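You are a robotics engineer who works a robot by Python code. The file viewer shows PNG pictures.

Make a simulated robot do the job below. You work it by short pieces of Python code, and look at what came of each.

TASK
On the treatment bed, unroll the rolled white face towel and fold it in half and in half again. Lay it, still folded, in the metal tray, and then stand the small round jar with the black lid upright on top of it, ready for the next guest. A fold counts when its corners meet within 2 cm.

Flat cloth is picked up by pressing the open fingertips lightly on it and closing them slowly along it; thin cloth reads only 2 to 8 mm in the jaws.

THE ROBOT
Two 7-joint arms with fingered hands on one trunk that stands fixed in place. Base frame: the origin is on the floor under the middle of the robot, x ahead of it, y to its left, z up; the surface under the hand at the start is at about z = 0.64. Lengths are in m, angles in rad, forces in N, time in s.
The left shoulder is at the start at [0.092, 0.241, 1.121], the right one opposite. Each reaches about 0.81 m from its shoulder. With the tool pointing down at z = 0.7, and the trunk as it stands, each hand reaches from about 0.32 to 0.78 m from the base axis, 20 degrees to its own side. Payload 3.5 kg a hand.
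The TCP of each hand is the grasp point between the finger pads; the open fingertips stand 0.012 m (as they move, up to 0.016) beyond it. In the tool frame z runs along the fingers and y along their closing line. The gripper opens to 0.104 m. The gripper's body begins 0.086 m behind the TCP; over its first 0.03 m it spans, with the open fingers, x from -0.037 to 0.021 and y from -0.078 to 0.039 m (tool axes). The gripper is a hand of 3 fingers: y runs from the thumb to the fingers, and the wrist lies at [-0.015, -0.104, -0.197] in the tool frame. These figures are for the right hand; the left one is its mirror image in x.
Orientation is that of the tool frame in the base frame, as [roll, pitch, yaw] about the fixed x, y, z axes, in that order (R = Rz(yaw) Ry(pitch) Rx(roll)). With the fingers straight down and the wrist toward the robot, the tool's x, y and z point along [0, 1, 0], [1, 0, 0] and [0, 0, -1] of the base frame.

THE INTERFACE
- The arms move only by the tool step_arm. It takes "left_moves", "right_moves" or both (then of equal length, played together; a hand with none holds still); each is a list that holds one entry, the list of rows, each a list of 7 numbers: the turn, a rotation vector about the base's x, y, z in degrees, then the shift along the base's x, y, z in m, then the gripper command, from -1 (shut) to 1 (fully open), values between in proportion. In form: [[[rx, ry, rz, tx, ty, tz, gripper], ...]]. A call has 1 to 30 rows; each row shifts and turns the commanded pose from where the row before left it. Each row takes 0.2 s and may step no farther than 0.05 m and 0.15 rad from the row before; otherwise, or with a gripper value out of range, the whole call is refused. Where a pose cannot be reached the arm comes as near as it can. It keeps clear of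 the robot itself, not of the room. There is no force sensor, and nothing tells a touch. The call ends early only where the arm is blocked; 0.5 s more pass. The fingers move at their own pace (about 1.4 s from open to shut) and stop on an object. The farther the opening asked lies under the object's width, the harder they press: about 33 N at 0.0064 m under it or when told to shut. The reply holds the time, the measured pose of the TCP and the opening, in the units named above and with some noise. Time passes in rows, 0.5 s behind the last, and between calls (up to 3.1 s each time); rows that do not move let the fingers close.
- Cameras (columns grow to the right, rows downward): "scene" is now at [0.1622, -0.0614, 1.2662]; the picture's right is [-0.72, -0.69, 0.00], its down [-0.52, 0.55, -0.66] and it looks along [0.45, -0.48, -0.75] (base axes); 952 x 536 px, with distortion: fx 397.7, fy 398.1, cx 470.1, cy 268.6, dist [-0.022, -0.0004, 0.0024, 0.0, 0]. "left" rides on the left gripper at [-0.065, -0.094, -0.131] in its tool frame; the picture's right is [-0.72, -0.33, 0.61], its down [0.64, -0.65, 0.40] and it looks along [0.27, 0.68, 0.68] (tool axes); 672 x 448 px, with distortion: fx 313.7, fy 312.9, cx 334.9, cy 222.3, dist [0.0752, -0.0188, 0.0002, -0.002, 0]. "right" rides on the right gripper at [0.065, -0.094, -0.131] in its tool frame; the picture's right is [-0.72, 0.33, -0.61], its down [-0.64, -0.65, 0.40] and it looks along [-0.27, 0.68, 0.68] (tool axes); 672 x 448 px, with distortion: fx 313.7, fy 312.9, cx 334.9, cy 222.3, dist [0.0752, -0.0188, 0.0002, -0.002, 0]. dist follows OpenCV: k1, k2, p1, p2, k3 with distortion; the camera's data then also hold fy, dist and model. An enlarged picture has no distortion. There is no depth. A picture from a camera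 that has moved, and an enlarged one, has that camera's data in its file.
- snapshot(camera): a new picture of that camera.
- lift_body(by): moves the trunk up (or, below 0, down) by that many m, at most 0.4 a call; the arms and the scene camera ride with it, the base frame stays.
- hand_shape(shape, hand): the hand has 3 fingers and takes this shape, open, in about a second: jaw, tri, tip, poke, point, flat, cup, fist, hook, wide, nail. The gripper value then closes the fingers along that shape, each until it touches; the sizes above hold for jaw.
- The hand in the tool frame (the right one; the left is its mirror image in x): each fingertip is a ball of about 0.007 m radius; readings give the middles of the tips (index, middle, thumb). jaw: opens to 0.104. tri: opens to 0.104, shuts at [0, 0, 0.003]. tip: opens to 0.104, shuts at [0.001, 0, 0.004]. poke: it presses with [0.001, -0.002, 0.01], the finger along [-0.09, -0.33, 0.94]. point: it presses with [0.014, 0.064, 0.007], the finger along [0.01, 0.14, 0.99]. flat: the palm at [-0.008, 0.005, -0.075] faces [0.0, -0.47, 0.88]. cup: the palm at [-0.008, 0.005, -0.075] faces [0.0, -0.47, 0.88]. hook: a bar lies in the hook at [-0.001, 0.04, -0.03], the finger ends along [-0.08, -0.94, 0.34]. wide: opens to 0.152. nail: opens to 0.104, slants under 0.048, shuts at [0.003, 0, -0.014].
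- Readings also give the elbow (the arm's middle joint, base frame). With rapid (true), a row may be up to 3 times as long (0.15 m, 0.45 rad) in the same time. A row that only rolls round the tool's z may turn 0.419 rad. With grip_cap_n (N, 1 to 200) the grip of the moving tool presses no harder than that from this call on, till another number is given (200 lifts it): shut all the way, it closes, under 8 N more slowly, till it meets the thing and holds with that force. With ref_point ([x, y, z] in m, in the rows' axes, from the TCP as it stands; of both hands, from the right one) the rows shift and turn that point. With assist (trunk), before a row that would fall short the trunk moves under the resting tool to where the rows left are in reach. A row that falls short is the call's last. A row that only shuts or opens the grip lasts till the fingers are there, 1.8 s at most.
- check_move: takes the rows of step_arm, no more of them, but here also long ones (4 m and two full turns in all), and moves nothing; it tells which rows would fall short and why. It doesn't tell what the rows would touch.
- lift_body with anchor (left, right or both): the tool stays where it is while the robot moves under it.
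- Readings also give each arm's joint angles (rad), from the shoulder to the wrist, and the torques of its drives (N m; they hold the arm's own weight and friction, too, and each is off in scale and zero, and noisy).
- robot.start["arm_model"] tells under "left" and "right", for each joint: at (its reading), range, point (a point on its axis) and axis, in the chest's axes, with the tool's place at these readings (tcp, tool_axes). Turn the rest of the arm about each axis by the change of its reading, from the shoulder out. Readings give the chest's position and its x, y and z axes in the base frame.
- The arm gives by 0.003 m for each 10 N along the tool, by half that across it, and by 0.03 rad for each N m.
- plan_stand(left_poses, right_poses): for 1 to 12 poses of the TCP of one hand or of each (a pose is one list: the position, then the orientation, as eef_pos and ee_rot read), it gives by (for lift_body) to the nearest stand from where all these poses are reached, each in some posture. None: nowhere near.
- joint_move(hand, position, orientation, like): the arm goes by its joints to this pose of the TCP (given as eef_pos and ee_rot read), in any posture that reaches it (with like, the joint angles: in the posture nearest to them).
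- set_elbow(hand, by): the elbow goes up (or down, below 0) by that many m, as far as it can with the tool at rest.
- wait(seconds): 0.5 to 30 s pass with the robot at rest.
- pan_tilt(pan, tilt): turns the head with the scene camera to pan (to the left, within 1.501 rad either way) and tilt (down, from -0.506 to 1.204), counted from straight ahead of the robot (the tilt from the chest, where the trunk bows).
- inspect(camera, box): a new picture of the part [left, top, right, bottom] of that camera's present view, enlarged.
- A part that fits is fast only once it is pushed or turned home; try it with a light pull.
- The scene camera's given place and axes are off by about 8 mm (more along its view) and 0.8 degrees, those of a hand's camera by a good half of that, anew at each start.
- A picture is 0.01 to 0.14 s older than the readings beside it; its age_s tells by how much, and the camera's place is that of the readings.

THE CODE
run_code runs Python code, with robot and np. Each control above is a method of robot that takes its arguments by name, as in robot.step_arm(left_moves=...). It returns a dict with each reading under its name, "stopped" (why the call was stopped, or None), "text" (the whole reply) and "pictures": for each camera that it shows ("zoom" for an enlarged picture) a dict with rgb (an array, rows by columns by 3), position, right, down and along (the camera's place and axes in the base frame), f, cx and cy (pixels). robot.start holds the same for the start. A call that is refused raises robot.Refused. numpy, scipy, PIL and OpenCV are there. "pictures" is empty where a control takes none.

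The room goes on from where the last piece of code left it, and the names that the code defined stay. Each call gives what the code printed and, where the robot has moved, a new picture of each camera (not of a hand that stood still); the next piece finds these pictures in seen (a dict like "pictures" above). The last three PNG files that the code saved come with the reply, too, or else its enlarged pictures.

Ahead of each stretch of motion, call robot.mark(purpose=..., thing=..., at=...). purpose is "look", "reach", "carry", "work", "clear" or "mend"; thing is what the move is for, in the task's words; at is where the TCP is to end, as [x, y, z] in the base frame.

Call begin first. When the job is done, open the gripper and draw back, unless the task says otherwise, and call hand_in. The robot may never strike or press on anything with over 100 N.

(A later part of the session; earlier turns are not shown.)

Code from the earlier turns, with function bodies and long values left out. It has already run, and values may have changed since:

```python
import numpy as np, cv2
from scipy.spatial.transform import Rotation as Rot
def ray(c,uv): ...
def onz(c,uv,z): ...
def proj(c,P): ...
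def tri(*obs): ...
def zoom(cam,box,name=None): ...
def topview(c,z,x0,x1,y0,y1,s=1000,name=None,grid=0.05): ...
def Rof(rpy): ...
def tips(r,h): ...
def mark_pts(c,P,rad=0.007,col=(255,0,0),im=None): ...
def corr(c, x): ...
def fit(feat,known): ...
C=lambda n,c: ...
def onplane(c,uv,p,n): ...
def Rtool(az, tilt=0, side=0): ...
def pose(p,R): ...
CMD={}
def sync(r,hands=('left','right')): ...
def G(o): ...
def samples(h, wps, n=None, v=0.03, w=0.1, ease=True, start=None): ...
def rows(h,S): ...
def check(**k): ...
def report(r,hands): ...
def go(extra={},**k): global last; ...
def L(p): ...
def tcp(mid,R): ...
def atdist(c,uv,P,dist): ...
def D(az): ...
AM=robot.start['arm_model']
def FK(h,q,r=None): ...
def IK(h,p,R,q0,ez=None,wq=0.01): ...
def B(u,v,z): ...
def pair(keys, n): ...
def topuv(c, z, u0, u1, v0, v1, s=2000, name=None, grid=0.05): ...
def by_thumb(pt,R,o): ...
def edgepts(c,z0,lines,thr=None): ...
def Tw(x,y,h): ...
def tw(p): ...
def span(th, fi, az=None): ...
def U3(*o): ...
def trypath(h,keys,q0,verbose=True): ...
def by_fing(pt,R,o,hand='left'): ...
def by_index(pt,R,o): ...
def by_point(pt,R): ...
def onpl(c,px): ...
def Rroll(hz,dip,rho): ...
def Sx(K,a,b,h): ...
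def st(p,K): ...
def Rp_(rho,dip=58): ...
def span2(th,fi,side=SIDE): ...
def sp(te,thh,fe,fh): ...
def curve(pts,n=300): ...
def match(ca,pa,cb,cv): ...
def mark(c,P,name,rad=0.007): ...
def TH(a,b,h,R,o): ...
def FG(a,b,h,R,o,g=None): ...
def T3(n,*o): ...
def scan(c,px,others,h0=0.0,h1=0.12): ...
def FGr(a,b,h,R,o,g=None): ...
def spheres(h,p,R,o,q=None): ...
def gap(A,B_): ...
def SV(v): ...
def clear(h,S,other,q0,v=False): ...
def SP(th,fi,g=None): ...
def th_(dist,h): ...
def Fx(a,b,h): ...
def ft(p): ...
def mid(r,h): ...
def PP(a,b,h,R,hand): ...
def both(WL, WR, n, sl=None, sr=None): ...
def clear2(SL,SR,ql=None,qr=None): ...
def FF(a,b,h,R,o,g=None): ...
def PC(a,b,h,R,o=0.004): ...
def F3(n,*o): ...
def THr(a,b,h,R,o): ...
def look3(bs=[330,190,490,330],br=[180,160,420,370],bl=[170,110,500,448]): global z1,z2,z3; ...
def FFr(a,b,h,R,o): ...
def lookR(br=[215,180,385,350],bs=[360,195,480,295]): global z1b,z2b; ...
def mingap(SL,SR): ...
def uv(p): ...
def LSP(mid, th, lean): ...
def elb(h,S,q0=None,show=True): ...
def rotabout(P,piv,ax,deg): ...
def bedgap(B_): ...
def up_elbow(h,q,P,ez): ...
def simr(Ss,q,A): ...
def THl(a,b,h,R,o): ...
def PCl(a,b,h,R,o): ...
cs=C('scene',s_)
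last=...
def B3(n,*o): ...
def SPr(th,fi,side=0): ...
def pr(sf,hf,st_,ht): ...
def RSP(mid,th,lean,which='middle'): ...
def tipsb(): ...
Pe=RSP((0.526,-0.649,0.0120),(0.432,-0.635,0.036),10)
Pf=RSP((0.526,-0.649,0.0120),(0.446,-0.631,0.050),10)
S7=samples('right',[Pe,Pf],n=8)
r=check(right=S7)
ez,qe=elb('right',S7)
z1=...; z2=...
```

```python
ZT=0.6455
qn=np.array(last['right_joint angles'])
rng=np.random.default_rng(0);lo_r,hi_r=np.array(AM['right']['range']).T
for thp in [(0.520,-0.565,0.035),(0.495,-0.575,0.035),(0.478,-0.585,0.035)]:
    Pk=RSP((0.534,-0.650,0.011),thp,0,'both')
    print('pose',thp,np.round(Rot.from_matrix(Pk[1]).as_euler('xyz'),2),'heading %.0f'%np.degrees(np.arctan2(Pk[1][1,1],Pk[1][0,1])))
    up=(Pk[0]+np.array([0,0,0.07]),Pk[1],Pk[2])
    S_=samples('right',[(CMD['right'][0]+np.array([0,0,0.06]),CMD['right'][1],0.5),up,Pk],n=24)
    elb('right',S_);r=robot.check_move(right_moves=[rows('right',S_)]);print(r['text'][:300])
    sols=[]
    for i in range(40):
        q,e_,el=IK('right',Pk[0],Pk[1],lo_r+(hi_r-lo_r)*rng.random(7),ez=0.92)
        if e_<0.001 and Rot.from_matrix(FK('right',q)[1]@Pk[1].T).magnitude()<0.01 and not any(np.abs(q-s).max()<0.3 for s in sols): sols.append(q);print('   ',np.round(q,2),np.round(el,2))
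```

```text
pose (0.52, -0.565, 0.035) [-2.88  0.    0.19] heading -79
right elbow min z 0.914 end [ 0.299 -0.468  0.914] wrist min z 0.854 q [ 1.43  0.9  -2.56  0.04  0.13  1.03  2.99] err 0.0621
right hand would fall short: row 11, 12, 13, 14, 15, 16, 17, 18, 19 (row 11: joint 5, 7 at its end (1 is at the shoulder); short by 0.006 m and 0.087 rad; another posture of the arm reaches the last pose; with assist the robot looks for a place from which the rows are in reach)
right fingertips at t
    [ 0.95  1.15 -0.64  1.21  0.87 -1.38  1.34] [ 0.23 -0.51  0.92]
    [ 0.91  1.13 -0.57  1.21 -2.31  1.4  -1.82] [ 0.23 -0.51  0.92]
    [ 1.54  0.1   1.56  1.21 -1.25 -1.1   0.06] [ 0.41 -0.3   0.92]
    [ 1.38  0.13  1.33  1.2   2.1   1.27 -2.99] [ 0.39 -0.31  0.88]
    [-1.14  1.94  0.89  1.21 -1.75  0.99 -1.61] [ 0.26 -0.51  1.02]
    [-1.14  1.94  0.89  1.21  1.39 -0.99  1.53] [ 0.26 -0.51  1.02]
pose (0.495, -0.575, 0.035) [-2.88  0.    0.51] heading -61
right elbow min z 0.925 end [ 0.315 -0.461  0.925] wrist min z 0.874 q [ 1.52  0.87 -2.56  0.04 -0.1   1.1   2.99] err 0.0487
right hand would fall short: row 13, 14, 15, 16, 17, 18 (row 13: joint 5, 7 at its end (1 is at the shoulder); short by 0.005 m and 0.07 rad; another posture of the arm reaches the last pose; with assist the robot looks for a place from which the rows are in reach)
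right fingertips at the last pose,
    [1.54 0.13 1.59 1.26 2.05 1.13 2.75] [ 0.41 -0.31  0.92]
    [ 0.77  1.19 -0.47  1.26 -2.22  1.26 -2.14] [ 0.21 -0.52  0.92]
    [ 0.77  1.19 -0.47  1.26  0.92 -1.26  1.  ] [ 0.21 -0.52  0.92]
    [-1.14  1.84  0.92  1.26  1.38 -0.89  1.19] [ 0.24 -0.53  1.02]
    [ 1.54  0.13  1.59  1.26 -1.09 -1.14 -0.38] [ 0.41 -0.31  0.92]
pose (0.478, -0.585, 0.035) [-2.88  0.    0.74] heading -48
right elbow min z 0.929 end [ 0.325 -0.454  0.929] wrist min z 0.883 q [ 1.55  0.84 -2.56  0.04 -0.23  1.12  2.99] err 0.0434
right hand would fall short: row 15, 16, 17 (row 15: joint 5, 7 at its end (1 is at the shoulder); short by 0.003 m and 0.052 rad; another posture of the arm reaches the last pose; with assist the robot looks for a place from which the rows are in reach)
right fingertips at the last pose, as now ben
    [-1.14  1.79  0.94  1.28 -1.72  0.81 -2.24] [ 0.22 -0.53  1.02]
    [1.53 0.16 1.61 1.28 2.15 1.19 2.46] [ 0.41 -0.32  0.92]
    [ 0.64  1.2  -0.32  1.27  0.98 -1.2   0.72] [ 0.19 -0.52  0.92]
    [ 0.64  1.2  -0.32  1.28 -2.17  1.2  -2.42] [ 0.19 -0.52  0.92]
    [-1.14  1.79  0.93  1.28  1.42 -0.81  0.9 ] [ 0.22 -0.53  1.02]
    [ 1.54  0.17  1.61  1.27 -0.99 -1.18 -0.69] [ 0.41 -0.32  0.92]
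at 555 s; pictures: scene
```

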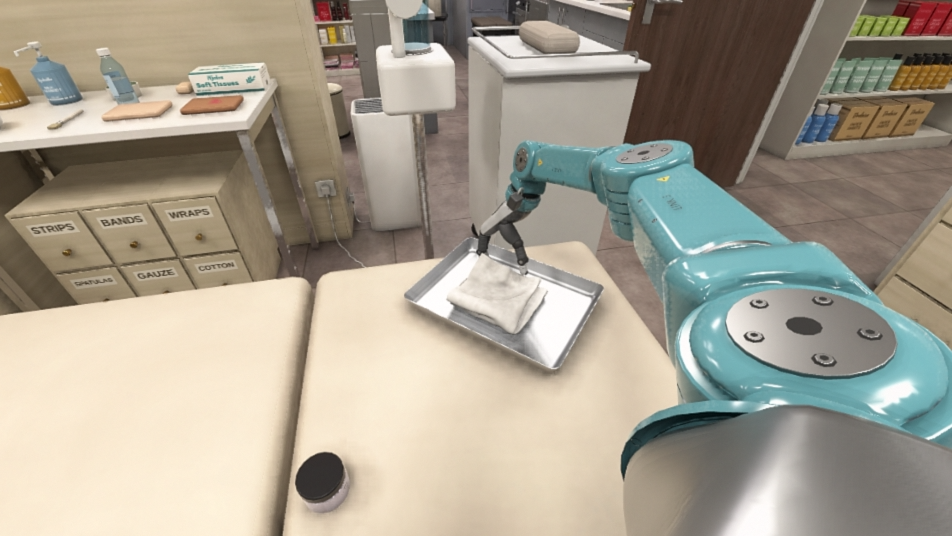

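```python
Pup=(CMD['right'][0]+np.array([-0.01,0.0,0.085]),Rtool(-12,-8,5),G(0.075))
S8=samples('right',[(CMD['right'][0]+np.array([0.0,-0.003,0.035]),Rtool(-8,-18,10),G(0.075)),Pup],n=7)
_,q1=elb('right',S8)
Pk2=(np.array([0.520,-0.585,0.775]),Rtool(-80,-5,0),G(0.075))
q2,e_,el=IK('right',Pk2[0],Pk2[1],np.array([1.15,1.2,-0.9,1.21,0.87,-1.38,1.34]));print(np.round(q2,2),e_,el)
for t in np.linspace(0,1,9):
    p_,R_,pts=FK('right',q1*(1-t)+q2*t);print(np.round(p_,3),np.round(R_[:,2],2),np.round(pts[3],2))
# Cartesian alternative
for hd,tl in [(-25,22),(-35,25),(-40,15),(-30,30)]:
    S9=samples('right',[(np.array([0.47,-0.61,0.775]),Rtool(hd,tl,0),G(0.075)),Pk2],n=20,start=Pup)
    elb('right',S9,q1);r=robot.check_move(right_moves=[rows('right',S8+S9)]);print(hd,tl,r['text'][:160])
```

```text
right elbow min z 0.981 end [ 0.149 -0.543  1.042] wrist min z 0.902 q [ 0.64  1.67 -0.63  1.33 -1.24  0.8   2.99] err 0.0002
[ 1.18  1.34 -0.86  1.6   0.86 -1.6   1.58] 3.362913079687363e-06 [ 0.2115 -0.5295  0.9785]
[ 0.478 -0.635  0.763] [-0.12  0.11 -0.99] [ 0.15 -0.54  1.04]
[ 0.558 -0.605  0.803] [ 0.25  0.19 -0.95] [ 0.15 -0.54  1.03]
[ 0.615 -0.602  0.856] [ 0.55  0.19 -0.81] [ 0.16 -0.54  1.02]
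[ 0.646 -0.623  0.899] [ 0.75  0.09 -0.66] [ 0.16 -0.54  1.01]
[ 0.652 -0.655  0.916] [ 0.81 -0.07 -0.59] [ 0.17 -0.54  1.  ]
[ 0.638 -0.68   0.898] [ 0.74 -0.2  -0.64] [ 0.18 -0.54  0.99]
[ 0.611 -0.679  0.856] [ 0.57 -0.22 -0.79] [ 0.19 -0.54  0.99]
[ 0.571 -0.646  0.807] [ 0.31 -0.11 -0.94] [ 0.2  -0.53  0.98]
[ 0.52  -0.585  0.775] [-0.02  0.09 -1.  ] [ 0.21 -0.53  0.98]
right elbow min z 1.054 end [ 0.304 -0.434  1.179] wrist min z 0.921 q [-0.4   2.47 -0.25  1.6   1.75 -0.64  1.86] err 0.0000
-25 22 every row is in reach
right fingertips at the last pose, as now bent (base frame): [[0.534, -0.628, 0.768], [0.517, -0.631, 0.768], [0.512, -0.54, 0.777]]
right elbow min z 1.056 end [ 0.302 -0.436  1.178] wrist min z 0.911 q [-0.4   2.46 -0.24  1.6   1.74 -0.65  1.86] err 0.0000
-35 25 every row is in reach
right fingertips at the last pose, as now bent (base frame): [[0.534, -0.628, 0.768], [0.518, -0.631, 0.768], [0.513, -0.54, 0.777]]
right elbow min z 1.057 end [ 0.305 -0.433  1.179] wrist min z 0.940 q [-0.4   2.47 -0.26  1.6   1.76 -0.63  1.86] err 0.0000
-40 15 every row is in reach
right fingertips at the last pose, as now bent (base frame): [[0.534, -0.628, 0.768], [0.517, -0.631, 0.768], [0.512, -0.54, 0.777]]
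right elbow min z 1.055 end [ 0.302 -0.437  1.178] wrist min z 0.898 q [-0.4   2.46 -0.24  1.6   1.73 -0.65  1.86] err 0.0000
-30 30 every row is in reach
right fingertips at the last pose, as now bent (base frame): [[0.534, -0.628, 0.768], [0.517, -0.631, 0.768], [0.512, -0.54, 0.777]]
at 555 s; pictures: scene
```

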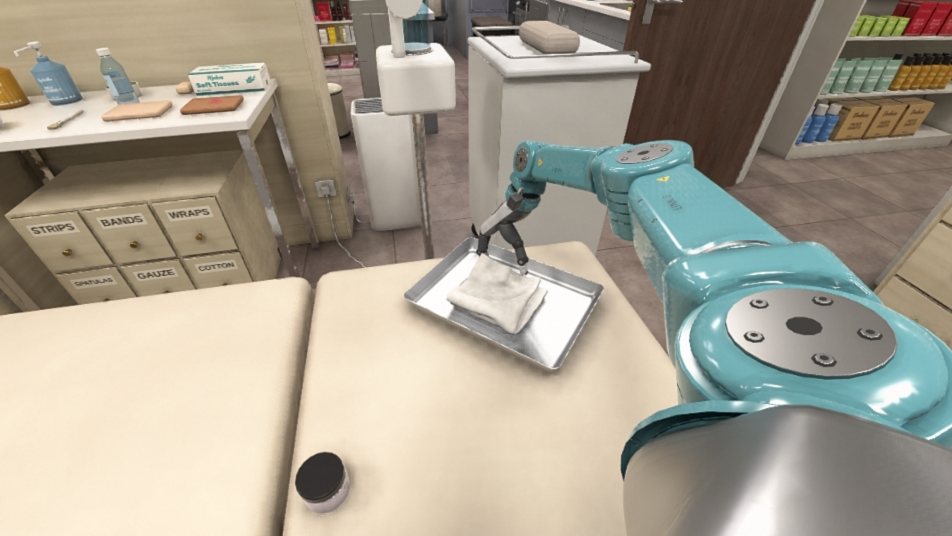

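```python
cn=C('scene',robot.snapshot(camera='scene')['pictures']['scene'])
Lamp=B3('lamp neck',(cn,(417,115)),(cs,(778,60)))
B3('pole',(cn,(428,240)),(cs,(700,215)))
dmin=min(np.linalg.norm(FK('right',q1*(1-t)+q2*t)[0]-Lamp) for t in np.linspace(0,1,21));print('nearest',dmin)
Pup=(CMD['right'][0]+np.array([-0.005,0.0,0.08]),Rtool(-6,-12,5),G(0.075))
S8=samples('right',[(CMD['right'][0]+np.array([0.0,-0.003,0.035]),Rtool(-6,-19,10),G(0.075)),Pup],n=6)
r=check(right=S8);ez,q1=elb('right',S8)
if 'every row' in r['text'] and dmin>0.25:
    robot.mark(purpose='mend',thing='white face towel',at=[0.527,-0.607,0.67])
    go(right=S8)
    Pk2=(np.array([0.523,-0.598,0.765]),Rtool(-80,-8,0),G(0.075))
    q2,e_,el=IK('right',Pk2[0],Pk2[1],np.array([1.15,1.2,-0.9,1.21,0.87,-1.38,1.34]))
    last=robot.joint_move(hand='right',position=[float(x) for x in Pk2[0]],orientation=[float(x) for x in Rot.from_matrix(Pk2[1]).as_euler('xyz')],like=[float(x) for x in q2])
    print(last['stopped'],last['right_eef_pos'],last['right_joint angles'],last['right_elbow']);CMD['right']=Pk2
    z1=C('scene',zoom('scene',[430,225,570,340],'s.png'))
    z2=C('right',zoom('right',[60,200,420,448],'r.png'))
```

```text
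lamp neck [ 1.0406 -1.0397  0.7833] [0.0022, 0.0022]
pole [ 0.9028 -0.8864  0.4324] [0.0107, 0.0107]
nearest 0.5521965274518309
every row is in reach
right fingertips at the last pose, as now bent (base frame): [[0.527, -0.634, 0.747], [0.525, -0.651, 0.745], [0.438, -0.631, 0.766]]
right elbow min z 0.981 end [ 0.17  -0.541  1.015] wrist min z 0.903 q [ 1.69  1.54 -1.55  1.2  -1.31  1.    2.86] err 0.0000
right pos [ 0.4833 -0.6361  0.7598] err mm [ 0.1 -0.7  1.6] rot err [-0.2 -0.   0.1] open 0.074 
   q [1.691, 1.538, -1.543, 1.197, -1.318, 1.007, 2.866] tau [6.53, 1.92, 5.99, -0.62, 0.31, -0.29, -0.02] elbow [0.1675, -0.5419, 1.0121]
t 556.8 stopped None chest [0.1118, -0.0003, 1.0288] []
None [0.5227, -0.5985, 0.7654] [1.178, 1.326, -0.841, 1.499, 0.906, -1.559, 1.503] [0.2161, -0.5276, 0.9766]
at 560 s; pictures: scene, right, s.png, r.png
```

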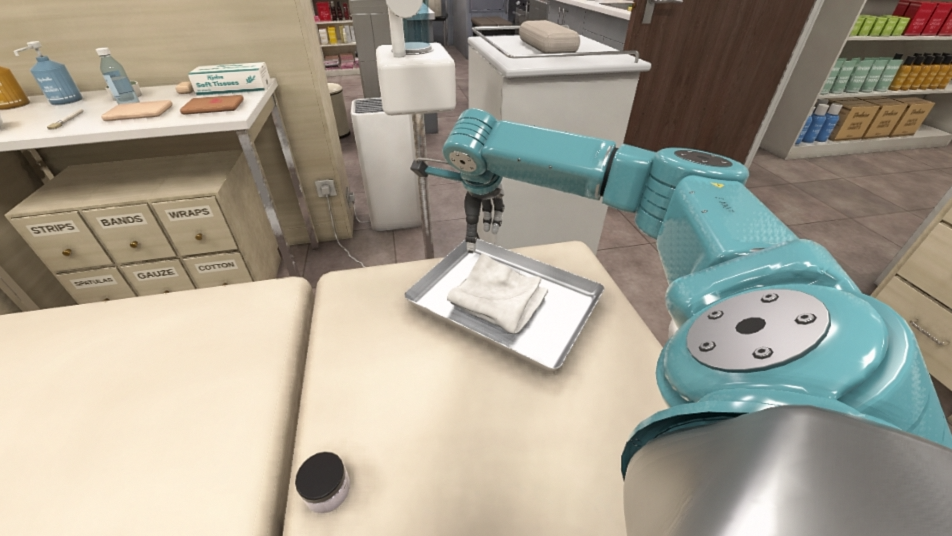

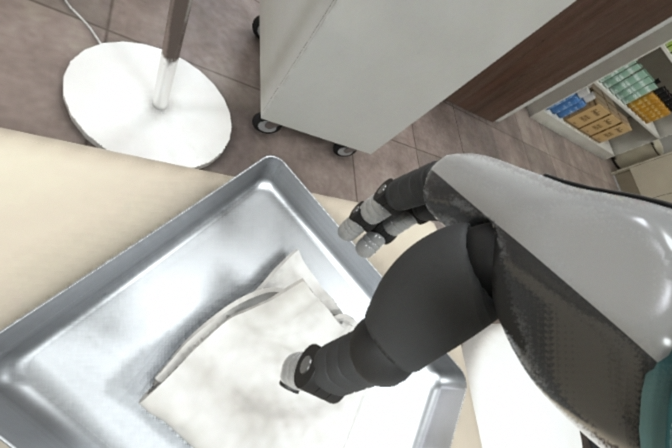

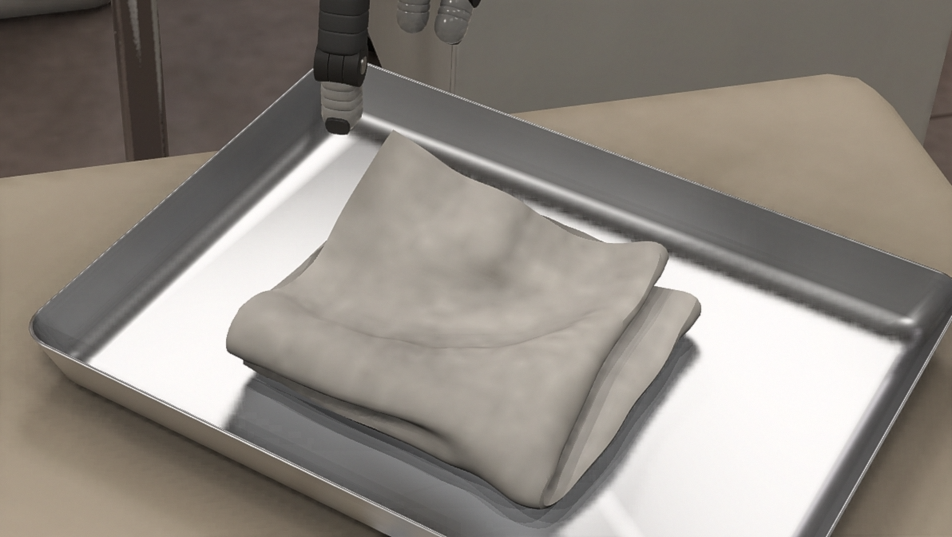

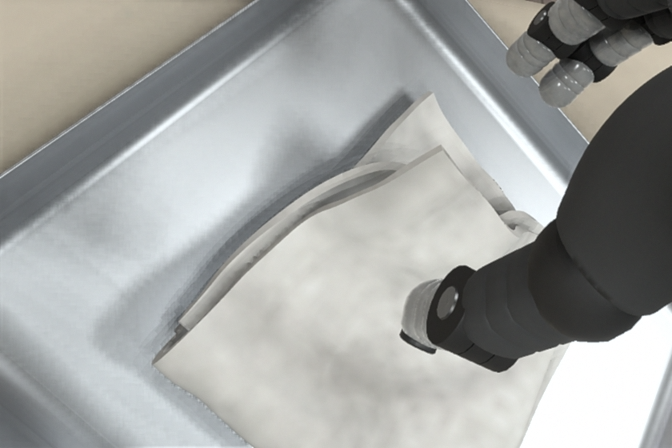

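```python
z2b=C('right',zoom('right',[225,235,365,335],'r.png'))
z2c=C('right',zoom('right',[120,290,260,420],'r2.png'))
K2p=B3('K2',(z1,(393,131)),(z2,(441,147)))
for zz in (0.652,0.658): print('K3',np.round(onz(z2,(433,93),zz),4))
B3('open crease',(z1,(229,340)),(z2,(154,364)))
k4e=curve([(268,298),(285,283),(305,265),(326,243)])
for px in [(190,315),(215,280),(250,240),(290,205),(330,180),(370,165),(400,163)]:
    P_,e_=scan(z2,px,[(z1,k4e)],0.005,0.08);print('K4 edge',px,np.round(P_,4),e_)
print(np.round(z2['position'],3))
```

```text
K2 [ 0.5286 -0.6121  0.7171] [0.0007, 0.0007]
K3 [ 0.5334 -0.6638  0.652 ]
K3 [ 0.5345 -0.6603  0.658 ]
open crease [ 0.5411 -0.5074  0.6712] [0.0, 0.0]
K4 edge (190, 315) [ 0.545  -0.5231  0.6772] 0.0104
K4 edge (215, 280) [ 0.5463 -0.536   0.6687] 0.0037
K4 edge (250, 240) [ 0.5471 -0.5538  0.6637] 0.0001
K4 edge (290, 205) [ 0.5459 -0.5728  0.6642] 0.0002
K4 edge (330, 180) [ 0.542  -0.5902  0.6672] 0.0064
K4 edge (370, 165) [ 0.535  -0.6052  0.6722] 0.0234
K4 edge (400, 163) [ 0.528  -0.6115  0.6822] 0.0358
[ 0.579 -0.511  0.913]
at 560 s; pictures: r.png, r2.png
```

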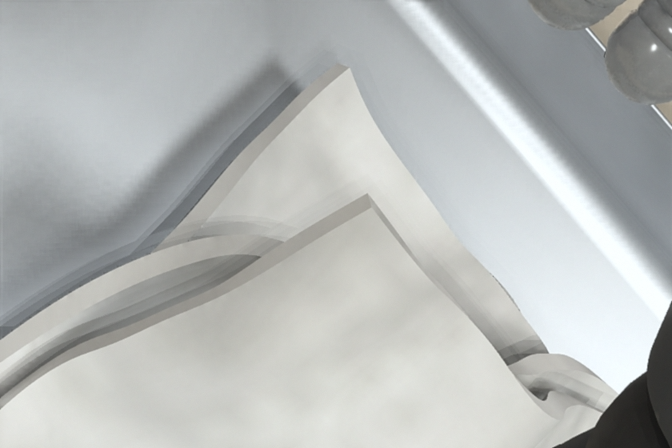

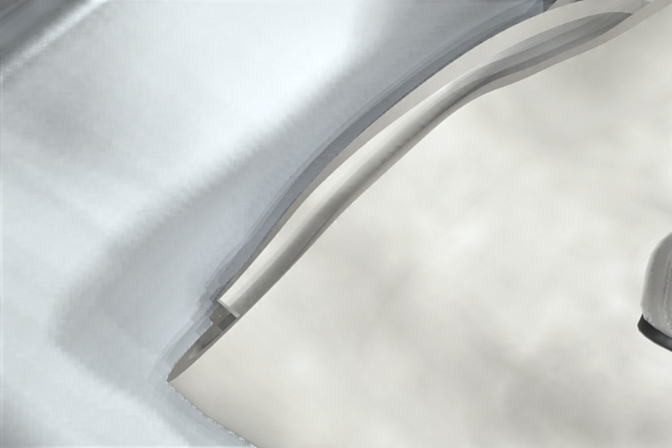

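```python
ZT=0.6455
Pa=RSP((0.519,-0.657,0.060),(0.514,-0.556,0.070),12)
Pb=RSP((0.518,-0.653,0.022),(0.514,-0.552,0.040),12)
Pc=RSP((0.518,-0.653,0.0108),(0.514,-0.553,0.035),12)
Pd=RSP((0.518,-0.653,0.0108),(0.517,-0.590,0.034),15)
Pe=RSP((0.518,-0.653,0.0108),(0.519,-0.616,0.032),18)
S10=samples('right',[Pa,Pb],n=9)
Sx_=samples('right',[Pc,Pd,Pe],n=14,start=S10[-1])
r=check(right=S10+Sx_);ez,qe=elb('right',S10+Sx_)
if 'every row' in r['text'] and ez>0.8:
    go(right=S10);tipsb()
    z1=C('scene',zoom('scene',[430,225,570,340],'s.png'))
    z2=C('right',zoom('right',[150,150,450,420],'r.png'))
```

```text
every row is in reach
right fingertips at the last pose, as now bent (base frame): [[0.54, -0.672, 0.65], [0.523, -0.674, 0.646], [0.513, -0.594, 0.687]]
right elbow min z 0.959 end [ 0.199 -0.529  0.959] wrist min z 0.879 q [ 0.94  1.34 -0.85  1.1   1.42 -0.96  1.21] err 0.0000
right pos [ 0.5204 -0.6028  0.6798] err mm [-0.3 -0.3 -0.4] rot err [-0.1 -0.3  0.1] open 0.0864 
   q [0.916, 1.398, -0.904, 1.532, 0.876, -1.117, 1.824] tau [6.98, 11.1, 6.05, 0.46, -0.51, 0.14, 0.07] elbow [0.1884, -0.5324, 0.9706]
t 562.5 stopped None chest [0.1129, 0.0007, 1.027] []
[[ 0.5345 -0.6512  0.024 ]
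 [ 0.5183 -0.6535  0.0204]
 [ 0.5138 -0.5509  0.0385]]
at 563 s; pictures: scene, right, s.png, r.png
```

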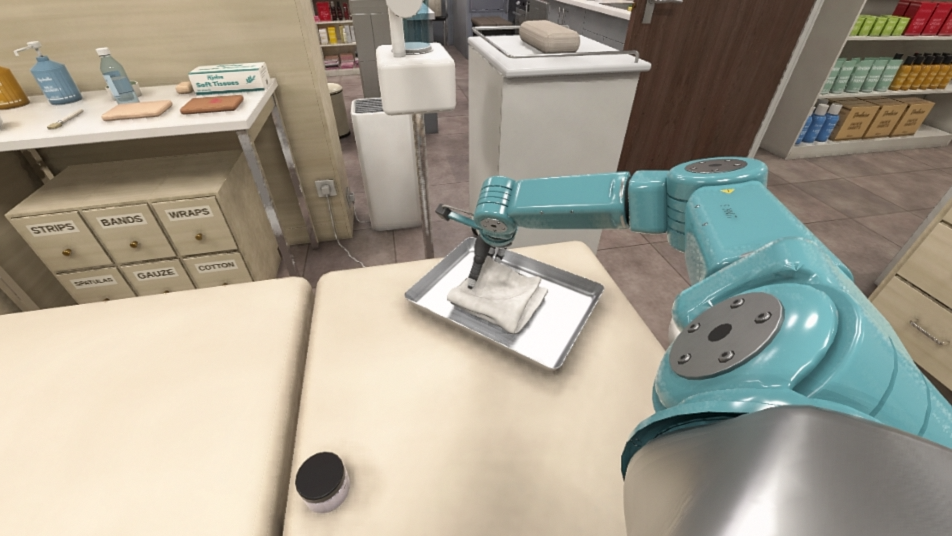

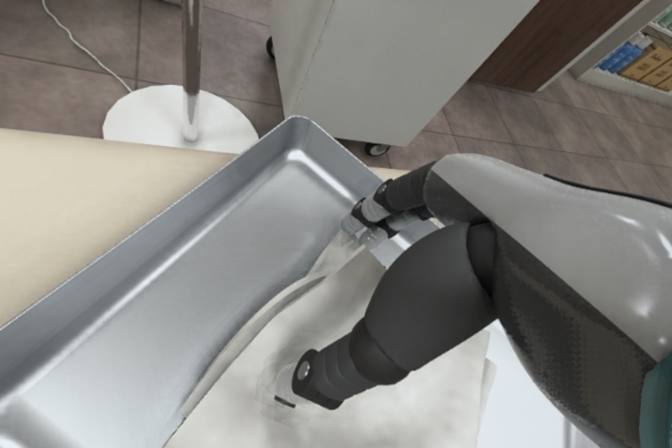

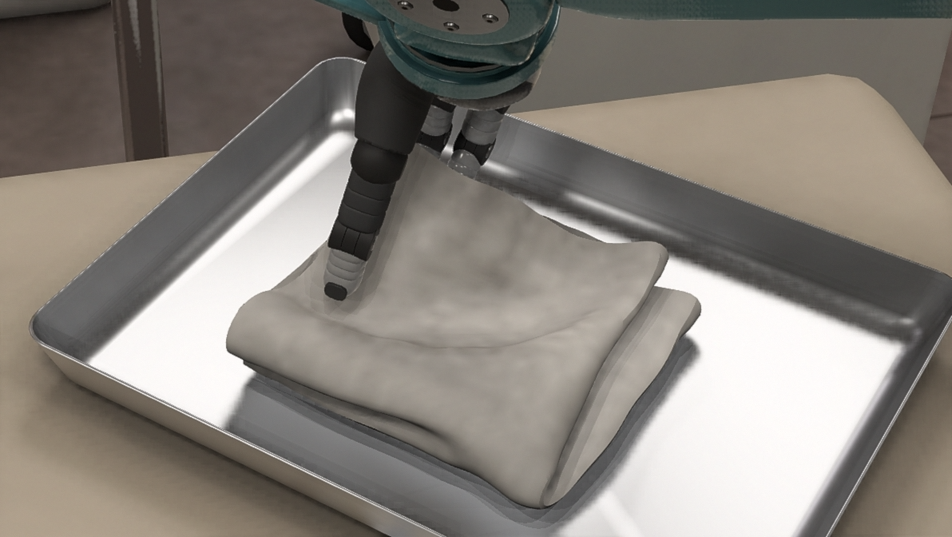

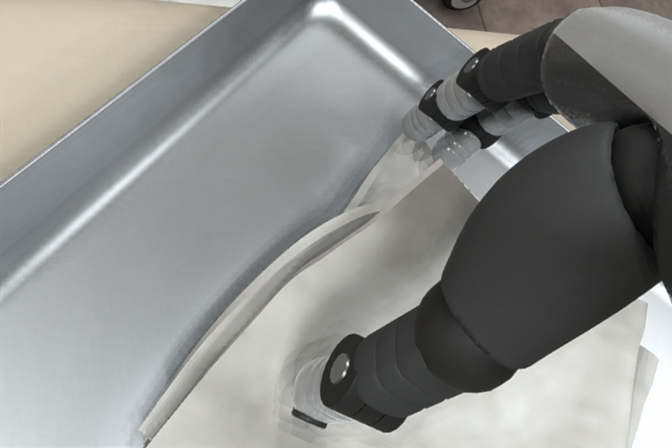

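```python
def wallgap(S):
    m=9
    for s1 in S:
        B_=spheres('right',s1[0],s1[1],(s1[2]+1)*0.052)
        for t in np.linspace(0,1,8):
            z=ZT+t*(0.674-ZT);yw=-0.686-t*0.013;xw=0.601+t*0.013;yn=-0.487+t*0.014;xn=0.318-t*0.013
            for k,w in ((1,yw),(0,xw),(1,yn),(0,xn)):
                ins=(B_[:,0]>0.29)&(B_[:,0]<0.63)&(B_[:,1]>-0.715)&(B_[:,1]<-0.46)
                if ins.any(): m=min(m,(np.hypot(B_[ins,k]-w,B_[ins,2]-z)-B_[ins,3]).min())
    print('tray gap %.3f'%m);return m
Pc=RSP((0.517,-0.652,0.0112),(0.514,-0.553,0.034),10)
Pd=RSP((0.517,-0.652,0.0112),(0.517,-0.596,0.031),12)
S11=samples('right',[Pc],n=3);S11+=samples('right',[Pd],n=10,start=S11[-1])
r=check(right=S11);ez,qe=elb('right',S11);wg=wallgap(S11)
if 'every row' in r['text'] and ez>0.8 and wg>0.004:
    go(right=S11,extra=dict(grip_cap_n=2));tipsb()
    z1=C('scene',zoom('scene',[430,225,570,340],'s.png'))
    z2=C('right',zoom('right',[150,150,450,420],'r.png'))
```

```text
every row is in reach
right fingertips at the last pose, as now bent (base frame): [[0.538, -0.67, 0.653], [0.521, -0.673, 0.649], [0.513, -0.575, 0.682]]
right elbow min z 0.961 end [ 0.197 -0.53   0.961] wrist min z 0.880 q [ 0.94  1.36 -0.87  1.29  1.13 -1.04  1.49] err 0.0000
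tray gap 0.007
right pos [ 0.5222 -0.6256  0.6708] err mm [ 0.4 -1.2  0.6] rot err [-0.1  0.1 -0. ] open 0.0505 
   q [0.934, 1.354, -0.866, 1.29, 1.121, -1.042, 1.496] tau [6.66, 10.55, 4.97, 0.7, -0.15, 0.13, 0.04] elbow [0.1952, -0.5297, 0.9592]
t 565.6 stopped None chest [0.1127, 0.0009, 1.027] []
[[ 0.5337 -0.6543  0.0133]
 [ 0.5182 -0.6567  0.0108]
 [ 0.5165 -0.5938  0.0316]]
at 566 s; pictures: scene, right, s.png, r.png
```

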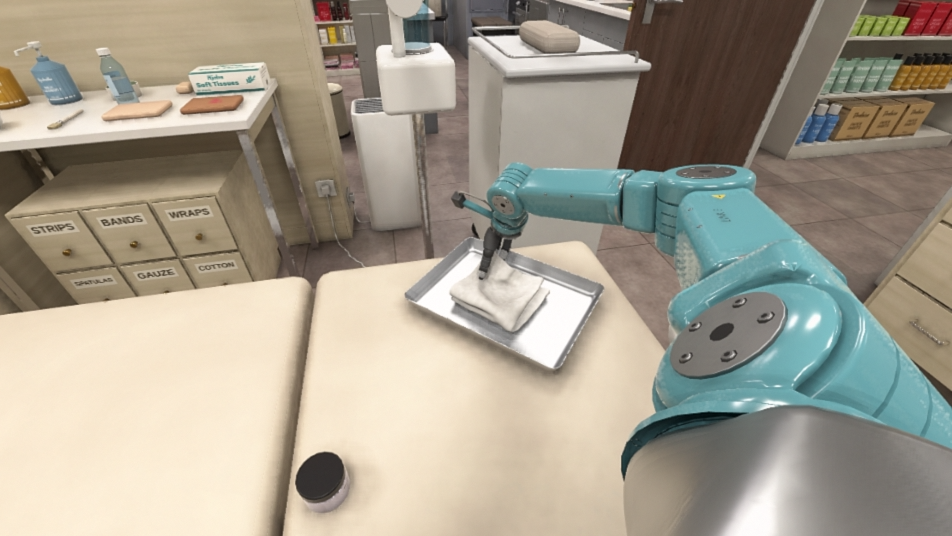

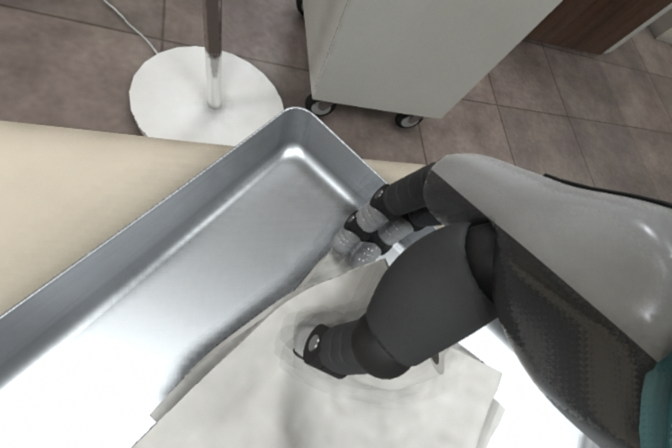

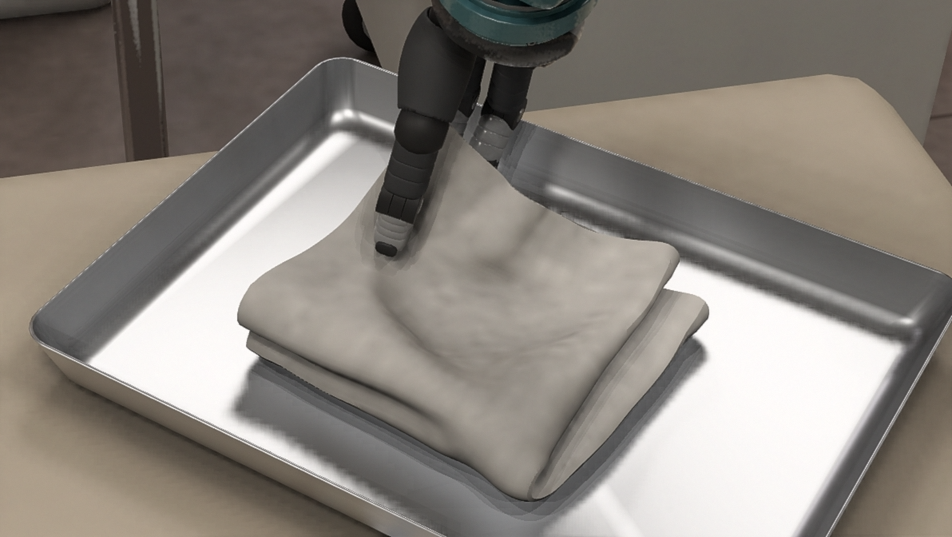

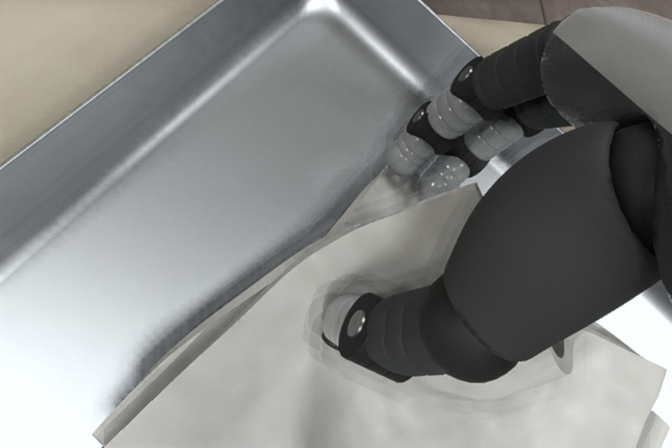

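```python
z2f=C('right',zoom('right',[100,220,520,448],'r.png'))
K2p=B3('K2',(z1,(447,127)),(z2,(477,184)))
Uflap=B3('Uflap',(z1,(678,256)),(z2,(665,372)))
print('Ulow',np.round(onz(z1,(707,312),0.6565),4))
B3('open crease low',(z1,(248,343)),(z2,(94,436)))
print('open crease top',np.round(onz(z1,(240,315),0.668),4))
print('closed',np.round(onz(z1,(531,496),0.6575),4))
```

```text
K2 [ 0.5184 -0.6405  0.706 ] [0.0008, 0.0008]
Uflap [ 0.4117 -0.6563  0.6712] [0.0007, 0.0007]
Ulow [ 0.3918 -0.6453  0.6565]
open crease low [ 0.5484 -0.5286  0.6493] [0.0007, 0.0007]
open crease top [ 0.5483 -0.525   0.668 ]
closed [ 0.4036 -0.5122  0.6575]
at 566 s; pictures: r.png
```

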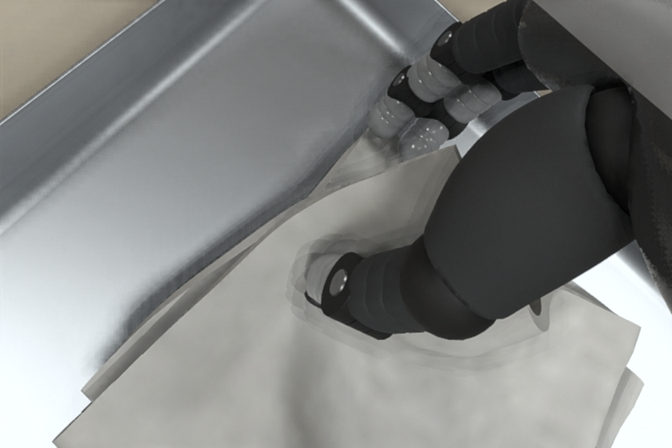

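```python
Pd=RSP((0.517,-0.652,0.0100),(0.520,-0.609,0.0275),12)
S12=samples('right',[Pd],n=6)
r=check(right=S12);ez,qe=elb('right',S12);wg=wallgap(S12)
if 'every row' in r['text'] and ez>0.8 and wg>0.004:
    go(right=S12);tipsb()
    z1=C('scene',zoom('scene',[430,225,570,340],'s.png'))
    z2=C('right',zoom('right',[130,180,550,448],'r.png'))
```

```text
every row is in reach
right fingertips at the last pose, as now bent (base frame): [[0.535, -0.659, 0.655], [0.519, -0.661, 0.651], [0.519, -0.6, 0.675]]
right elbow min z 0.956 end [ 0.203 -0.527  0.956] wrist min z 0.881 q [ 0.95  1.32 -0.85  1.21  1.17 -1.05  1.42] err 0.0000
tray gap 0.005
right pos [ 0.5238 -0.6314  0.6695] err mm [ 0.5 -0.3  1.7] rot err [-0.4  0.   0.1] open 0.0344 
   q [0.953, 1.325, -0.853, 1.213, 1.161, -1.051, 1.428] tau [7.39, 9.54, 5.1, 0.07, -0.12, 0.05, -0.04] elbow [0.2059, -0.5297, 0.9566]
t 567.5 stopped None chest [0.1127, 0.0009, 1.027] []
[[ 0.5349 -0.6529  0.0137]
 [ 0.5175 -0.6546  0.0109]
 [ 0.5201 -0.6085  0.0288]]
at 568 s; pictures: scene, right, s.png, r.png
```

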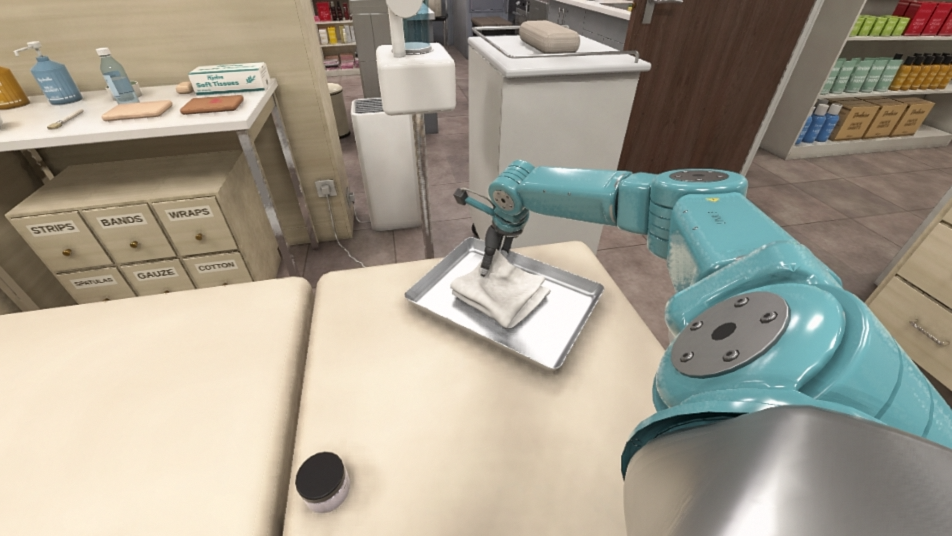

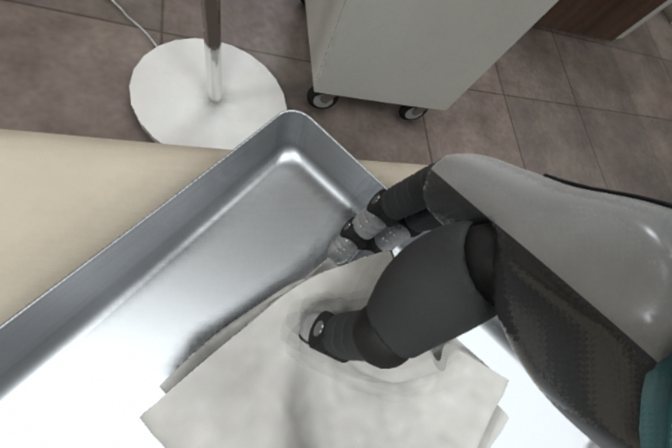

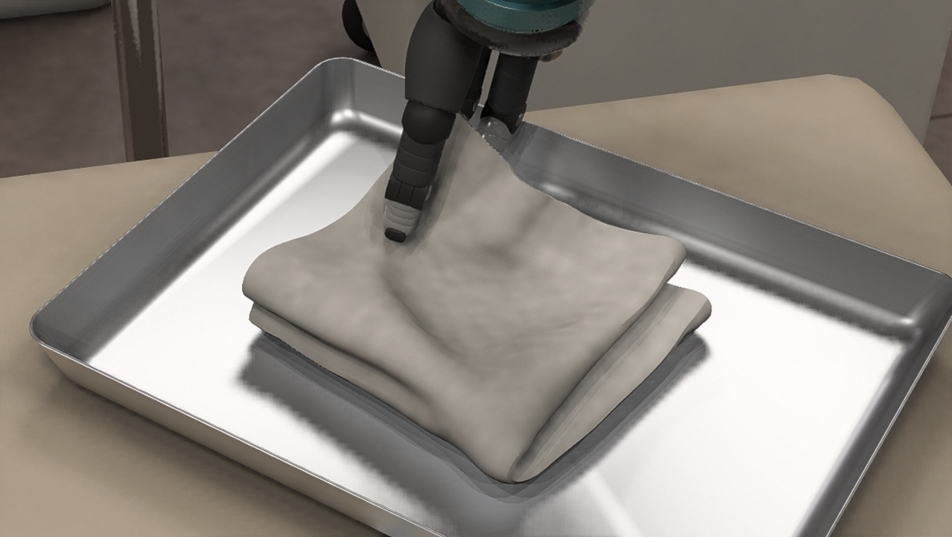

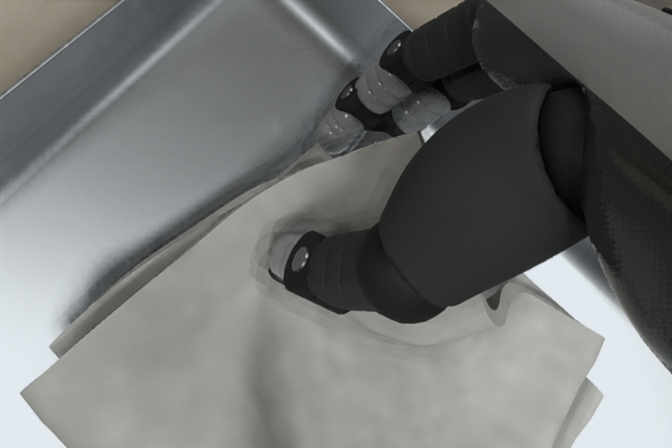

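```python
print('K2',B3('K2',(z1,(462,113)),(z2,(420,132))))
Uflap=B3('Uflap',(z1,(686,250)),(z2,(604,340)));Ulow=B3('Ulow',(z1,(710,306)),(z2,(603,397)))
B3('open crease low',(z1,(250,316)),(z2,(51,347)))
qn=np.array(last['right_joint angles'])
Pa=RSP((0.517,-0.656,0.022),(0.520,-0.606,0.040),10)
Pb=RSP((0.519,-0.668,0.060),(0.522,-0.598,0.070),8)
Pc=RSP((0.519,-0.664,0.095),(0.524,-0.594,0.098),5)
for hd,tl,sd,p_ in [(-125,10,0,(0.535,-0.60,0.745)),(-135,10,0,(0.53,-0.60,0.745)),(-140,0,-15,(0.52,-0.61,0.745)),(-120,15,-15,(0.53,-0.62,0.74)),(-130,5,-20,(0.51,-0.62,0.74))]:
    Pv=(np.array(p_),Rtool(hd,tl,sd),G(0.06))
    S13=samples('right',[Pa,Pb,Pc,Pv],n=16);print(hd,tl,sd,'cam',np.round(Pv[0]+Pv[1]@np.array([0.065,-0.094,-0.131]),3));elb('right',S13)
wallgap(S13)
```

```text
K2 [ 0.5207 -0.6555  0.7024] [0.0005, 0.0005]
K2 [ 0.5207 -0.6555  0.7024]
Uflap [ 0.4104 -0.6606  0.6716] [0.0003, 0.0003]
Ulow [ 0.3913 -0.6479  0.659 ] [0.0009, 0.0009]
open crease low [ 0.5584 -0.5438  0.648 ] [0.0007, 0.0007]
-125 10 0 cam [ 0.654 -0.543  0.858]
right elbow min z 0.933 end [ 0.323 -0.461  0.94 ] wrist min z 0.886 q [ 1.42  0.9  -1.05  1.    0.56 -2.    2.07] err 0.0000
-135 10 0 cam [ 0.658 -0.564  0.858]
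right elbow min z 0.935 end [ 0.342 -0.448  0.955] wrist min z 0.887 q [ 1.54  0.85 -1.23  0.81  0.71 -2.    2.18] err 0.0000
-140 0 -15 cam [ 0.654 -0.624  0.855]
right elbow min z 0.946 end [ 0.381 -0.407  0.98 ] wrist min z 0.887 q [ 1.67  0.67 -1.02  0.2   0.59 -1.88  1.79] err 0.0070
-120 15 -15 cam [ 0.673 -0.565  0.822]
right elbow min z 0.939 end [ 0.394 -0.379  0.958] wrist min z 0.886 q [ 1.61  0.56 -1.11  0.2   0.36 -1.77  1.64] err 0.0007
-130 5 -20 cam [ 0.657 -0.61   0.832]
right elbow min z 0.946 end [ 0.383 -0.402  0.971] wrist min z 0.887 q [ 1.64  0.65 -1.08  0.2   0.53 -1.85  1.62] err 0.0079
tray gap 0.009
at 568 s; pictures: none, as the robot has not moved
```

```python
Pv=(np.array([0.535,-0.605,0.738]),Rtool(-122,10,-6),G(0.06))
S13=samples('right',[Pa,Pb,Pc,Pv],n=16)
r=check(right=S13);ez,qe=elb('right',S13);wg=wallgap(S13)
if 'every row' in r['text'] and ez>0.8 and wg>0.004:
    robot.mark(purpose='look',thing='white face towel',at=[float(x) for x in Pv[0]])
    go(right=S13,extra=dict(grip_cap_n=8));tipsb()
    z1=C('scene',zoom('scene',[430,225,570,340],'s.png'))
    z2=C('right',zoom('right',[100,190,400,448],'r.png'))
```

```text
every row is in reach
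right fingertips at the last pose, as now bent (base frame): [[0.526, -0.63, 0.738], [0.513, -0.62, 0.74], [0.547, -0.585, 0.731]]
right elbow min z 0.935 end [ 0.337 -0.446  0.936] wrist min z 0.886 q [ 1.43  0.83 -0.99  0.84  0.47 -1.97  1.89] err 0.0000
tray gap 0.009
right pos [ 0.5342 -0.605   0.7373] err mm [-0.8  0.  -0.7] rot err [ 0.2 -0.1  0.2] open 0.059 
   q [1.407, 0.826, -0.941, 0.852, 0.438, -1.979, 1.88] tau [12.47, 5.14, 3.79, 1.96, -0.59, -0.32, 0.1] elbow [0.3367, -0.4499, 0.9312]
t 571.1 stopped None chest [0.1128, 0.0006, 1.027] []
[[ 0.5193 -0.6396  0.0941]
 [ 0.5059 -0.6303  0.0959]
 [ 0.5525 -0.5735  0.0818]]
at 571 s; pictures: scene, right, s.png, r.png
```

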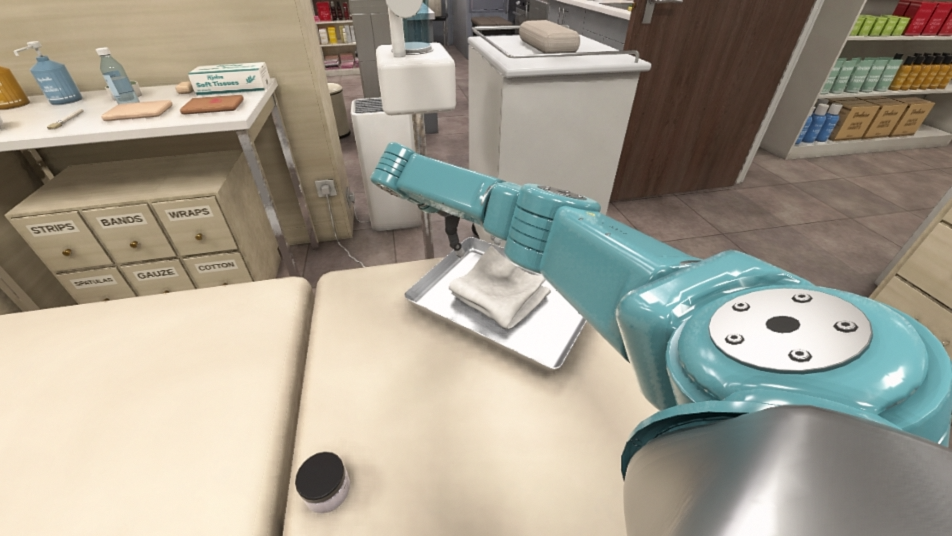

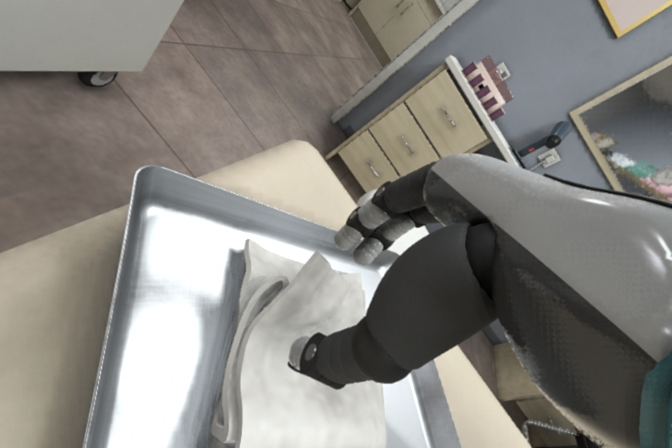

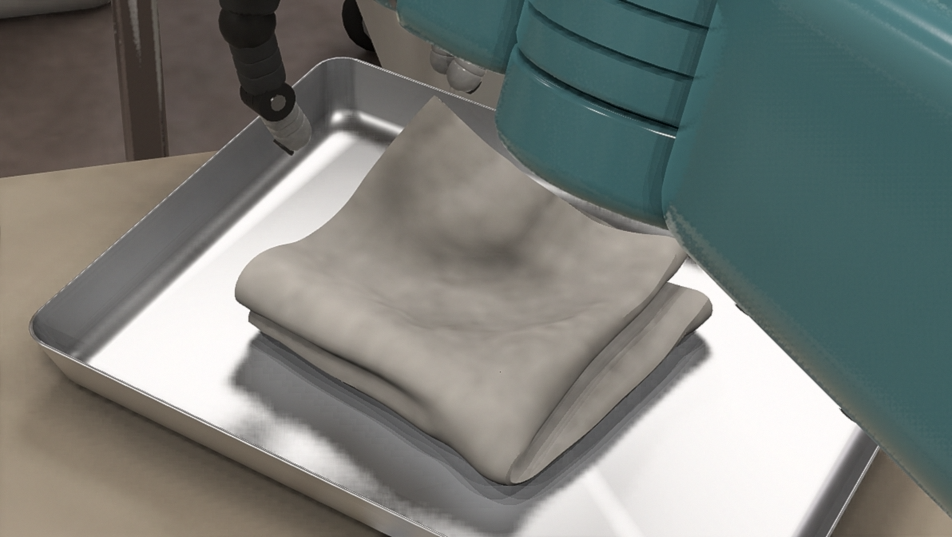

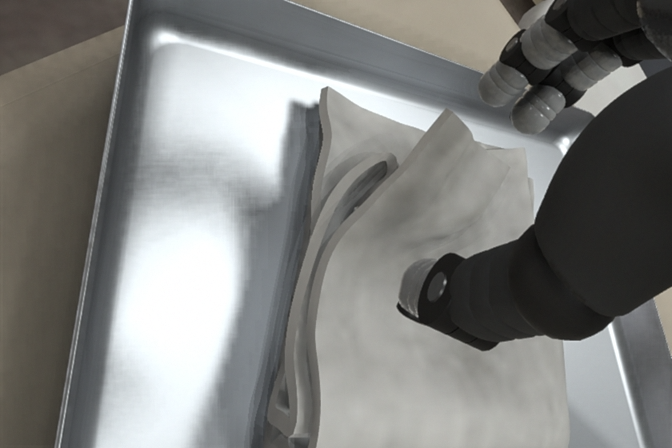

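```python
z2b=C('right',zoom('right',[215,228,335,328],'r.png'))
z2c=C('right',zoom('right',[180,340,300,448],'r2.png'))
B3('K2',(z1,(436,96)),(z2,(447,110)))
for zz in (0.649,0.654,0.66): print('K3',np.round(onz(z2,(327,87),zz),4))
for zz in (0.665,0.675,0.685): print('K4 curl top',np.round(onz(z2,(392,158),zz),4),'front',np.round(onz(z2,(360,160),zz),4))
B3('open crease low',(z1,(248,313)),(z2,(272,425)))
print('Uflap',B3('Uflap',(z1,(686,250)),(z2,(526,150))))
```

```text
K2 [ 0.5247 -0.6393  0.7198] [0.0002, 0.0002]
K3 [ 0.5278 -0.681   0.649 ]
K3 [ 0.5313 -0.6778  0.654 ]
K3 [ 0.5356 -0.6738  0.66  ]
K4 curl top [ 0.5054 -0.643   0.665 ] front [ 0.5235 -0.6392  0.665 ]
K4 curl top [ 0.5143 -0.6379  0.675 ] front [ 0.5314 -0.6344  0.675 ]
K4 curl top [ 0.5232 -0.6329  0.685 ] front [ 0.5394 -0.6296  0.685 ]
open crease low [ 0.5565 -0.5462  0.6508] [0.0033, 0.0033]
Uflap [ 0.41   -0.6595  0.6728] [0.0005, 0.0005]
Uflap [ 0.41   -0.6595  0.6728]
at 571 s; pictures: r.png, r2.png
```

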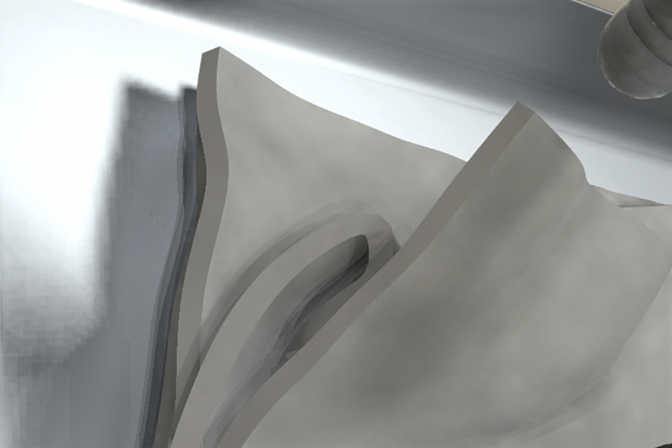

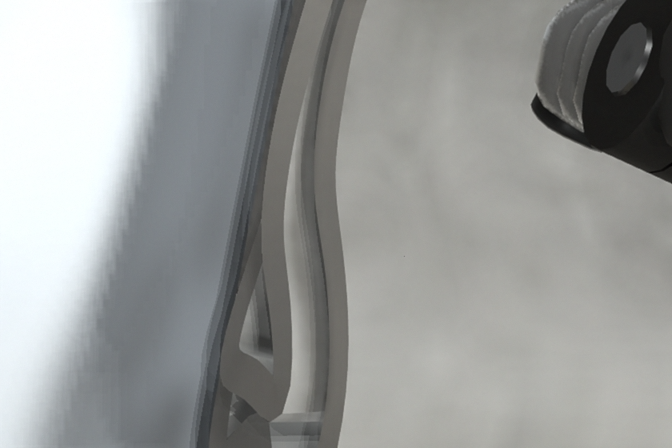

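```python
k2e=curve([(447,110),(420,145),(398,172),(360,212),(335,245),(320,290),(317,340),(320,400),(318,440)])
for px in [(420,113),(400,135),(375,168),(350,198),(325,222),(295,242),(265,250),(243,272)]:
    P_,e_=scan(z1,px,[(z2,k2e)],0.005,0.09);print('K2 open edge',px,np.round(P_-[0,0,ZT],4),e_)
k2f=curve([(447,110),(462,122),(474,140),(490,148),(526,150)])
for px in [(455,113),(480,140),(505,160),(540,190),(580,215),(620,231)]:
    P_,e_=scan(z1,px,[(z2,k2f)],0.005,0.09);print('K2 far edge',px,np.round(P_-[0,0,ZT],4),e_)
print('Ulow',B3('Ulow',(z1,(711,307)),(z2,(533,180))))
print('closed',np.round(onz(z1,(512,481),0.6575),4))
```

```text
K2 open edge (420, 113) [ 0.5282 -0.6325  0.0682] 0.0002
K2 open edge (400, 135) [ 0.5329 -0.624   0.0597] 0.0001
K2 open edge (375, 168) [ 0.5387 -0.6132  0.0462] 0.0002
K2 open edge (350, 198) [ 0.5445 -0.6023  0.0342] 0.0003
K2 open edge (325, 222) [ 0.5489 -0.5892  0.0277] 0.0003
K2 open edge (295, 242) [ 0.5518 -0.5705  0.0282] 0.0002
K2 open edge (265, 250) [ 0.5554 -0.5534  0.0342] 0.0002
K2 open edge (243, 272) [ 0.5573 -0.54    0.0307] 0.0049
K2 far edge (455, 113) [ 0.5136 -0.6371  0.0712] 0.0002
K2 far edge (480, 140) [ 0.4998 -0.6352  0.0637] 0.0005
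K2 far edge (505, 160) [ 0.4896 -0.6399  0.0542] 0.0016
K2 far edge (540, 190) [ 0.4747 -0.6459  0.0402] 0.0038
K2 far edge (580, 215) [ 0.4585 -0.6544  0.0277] 0.0031
K2 far edge (620, 231) [ 0.4402 -0.657   0.0252] 0.0
Ulow [ 0.3907 -0.6477  0.6594] [0.0013, 0.0013]
Ulow [ 0.3907 -0.6477  0.6594]
closed [ 0.4134 -0.5149  0.6575]
at 571 s; pictures: none, as the robot has not moved
```

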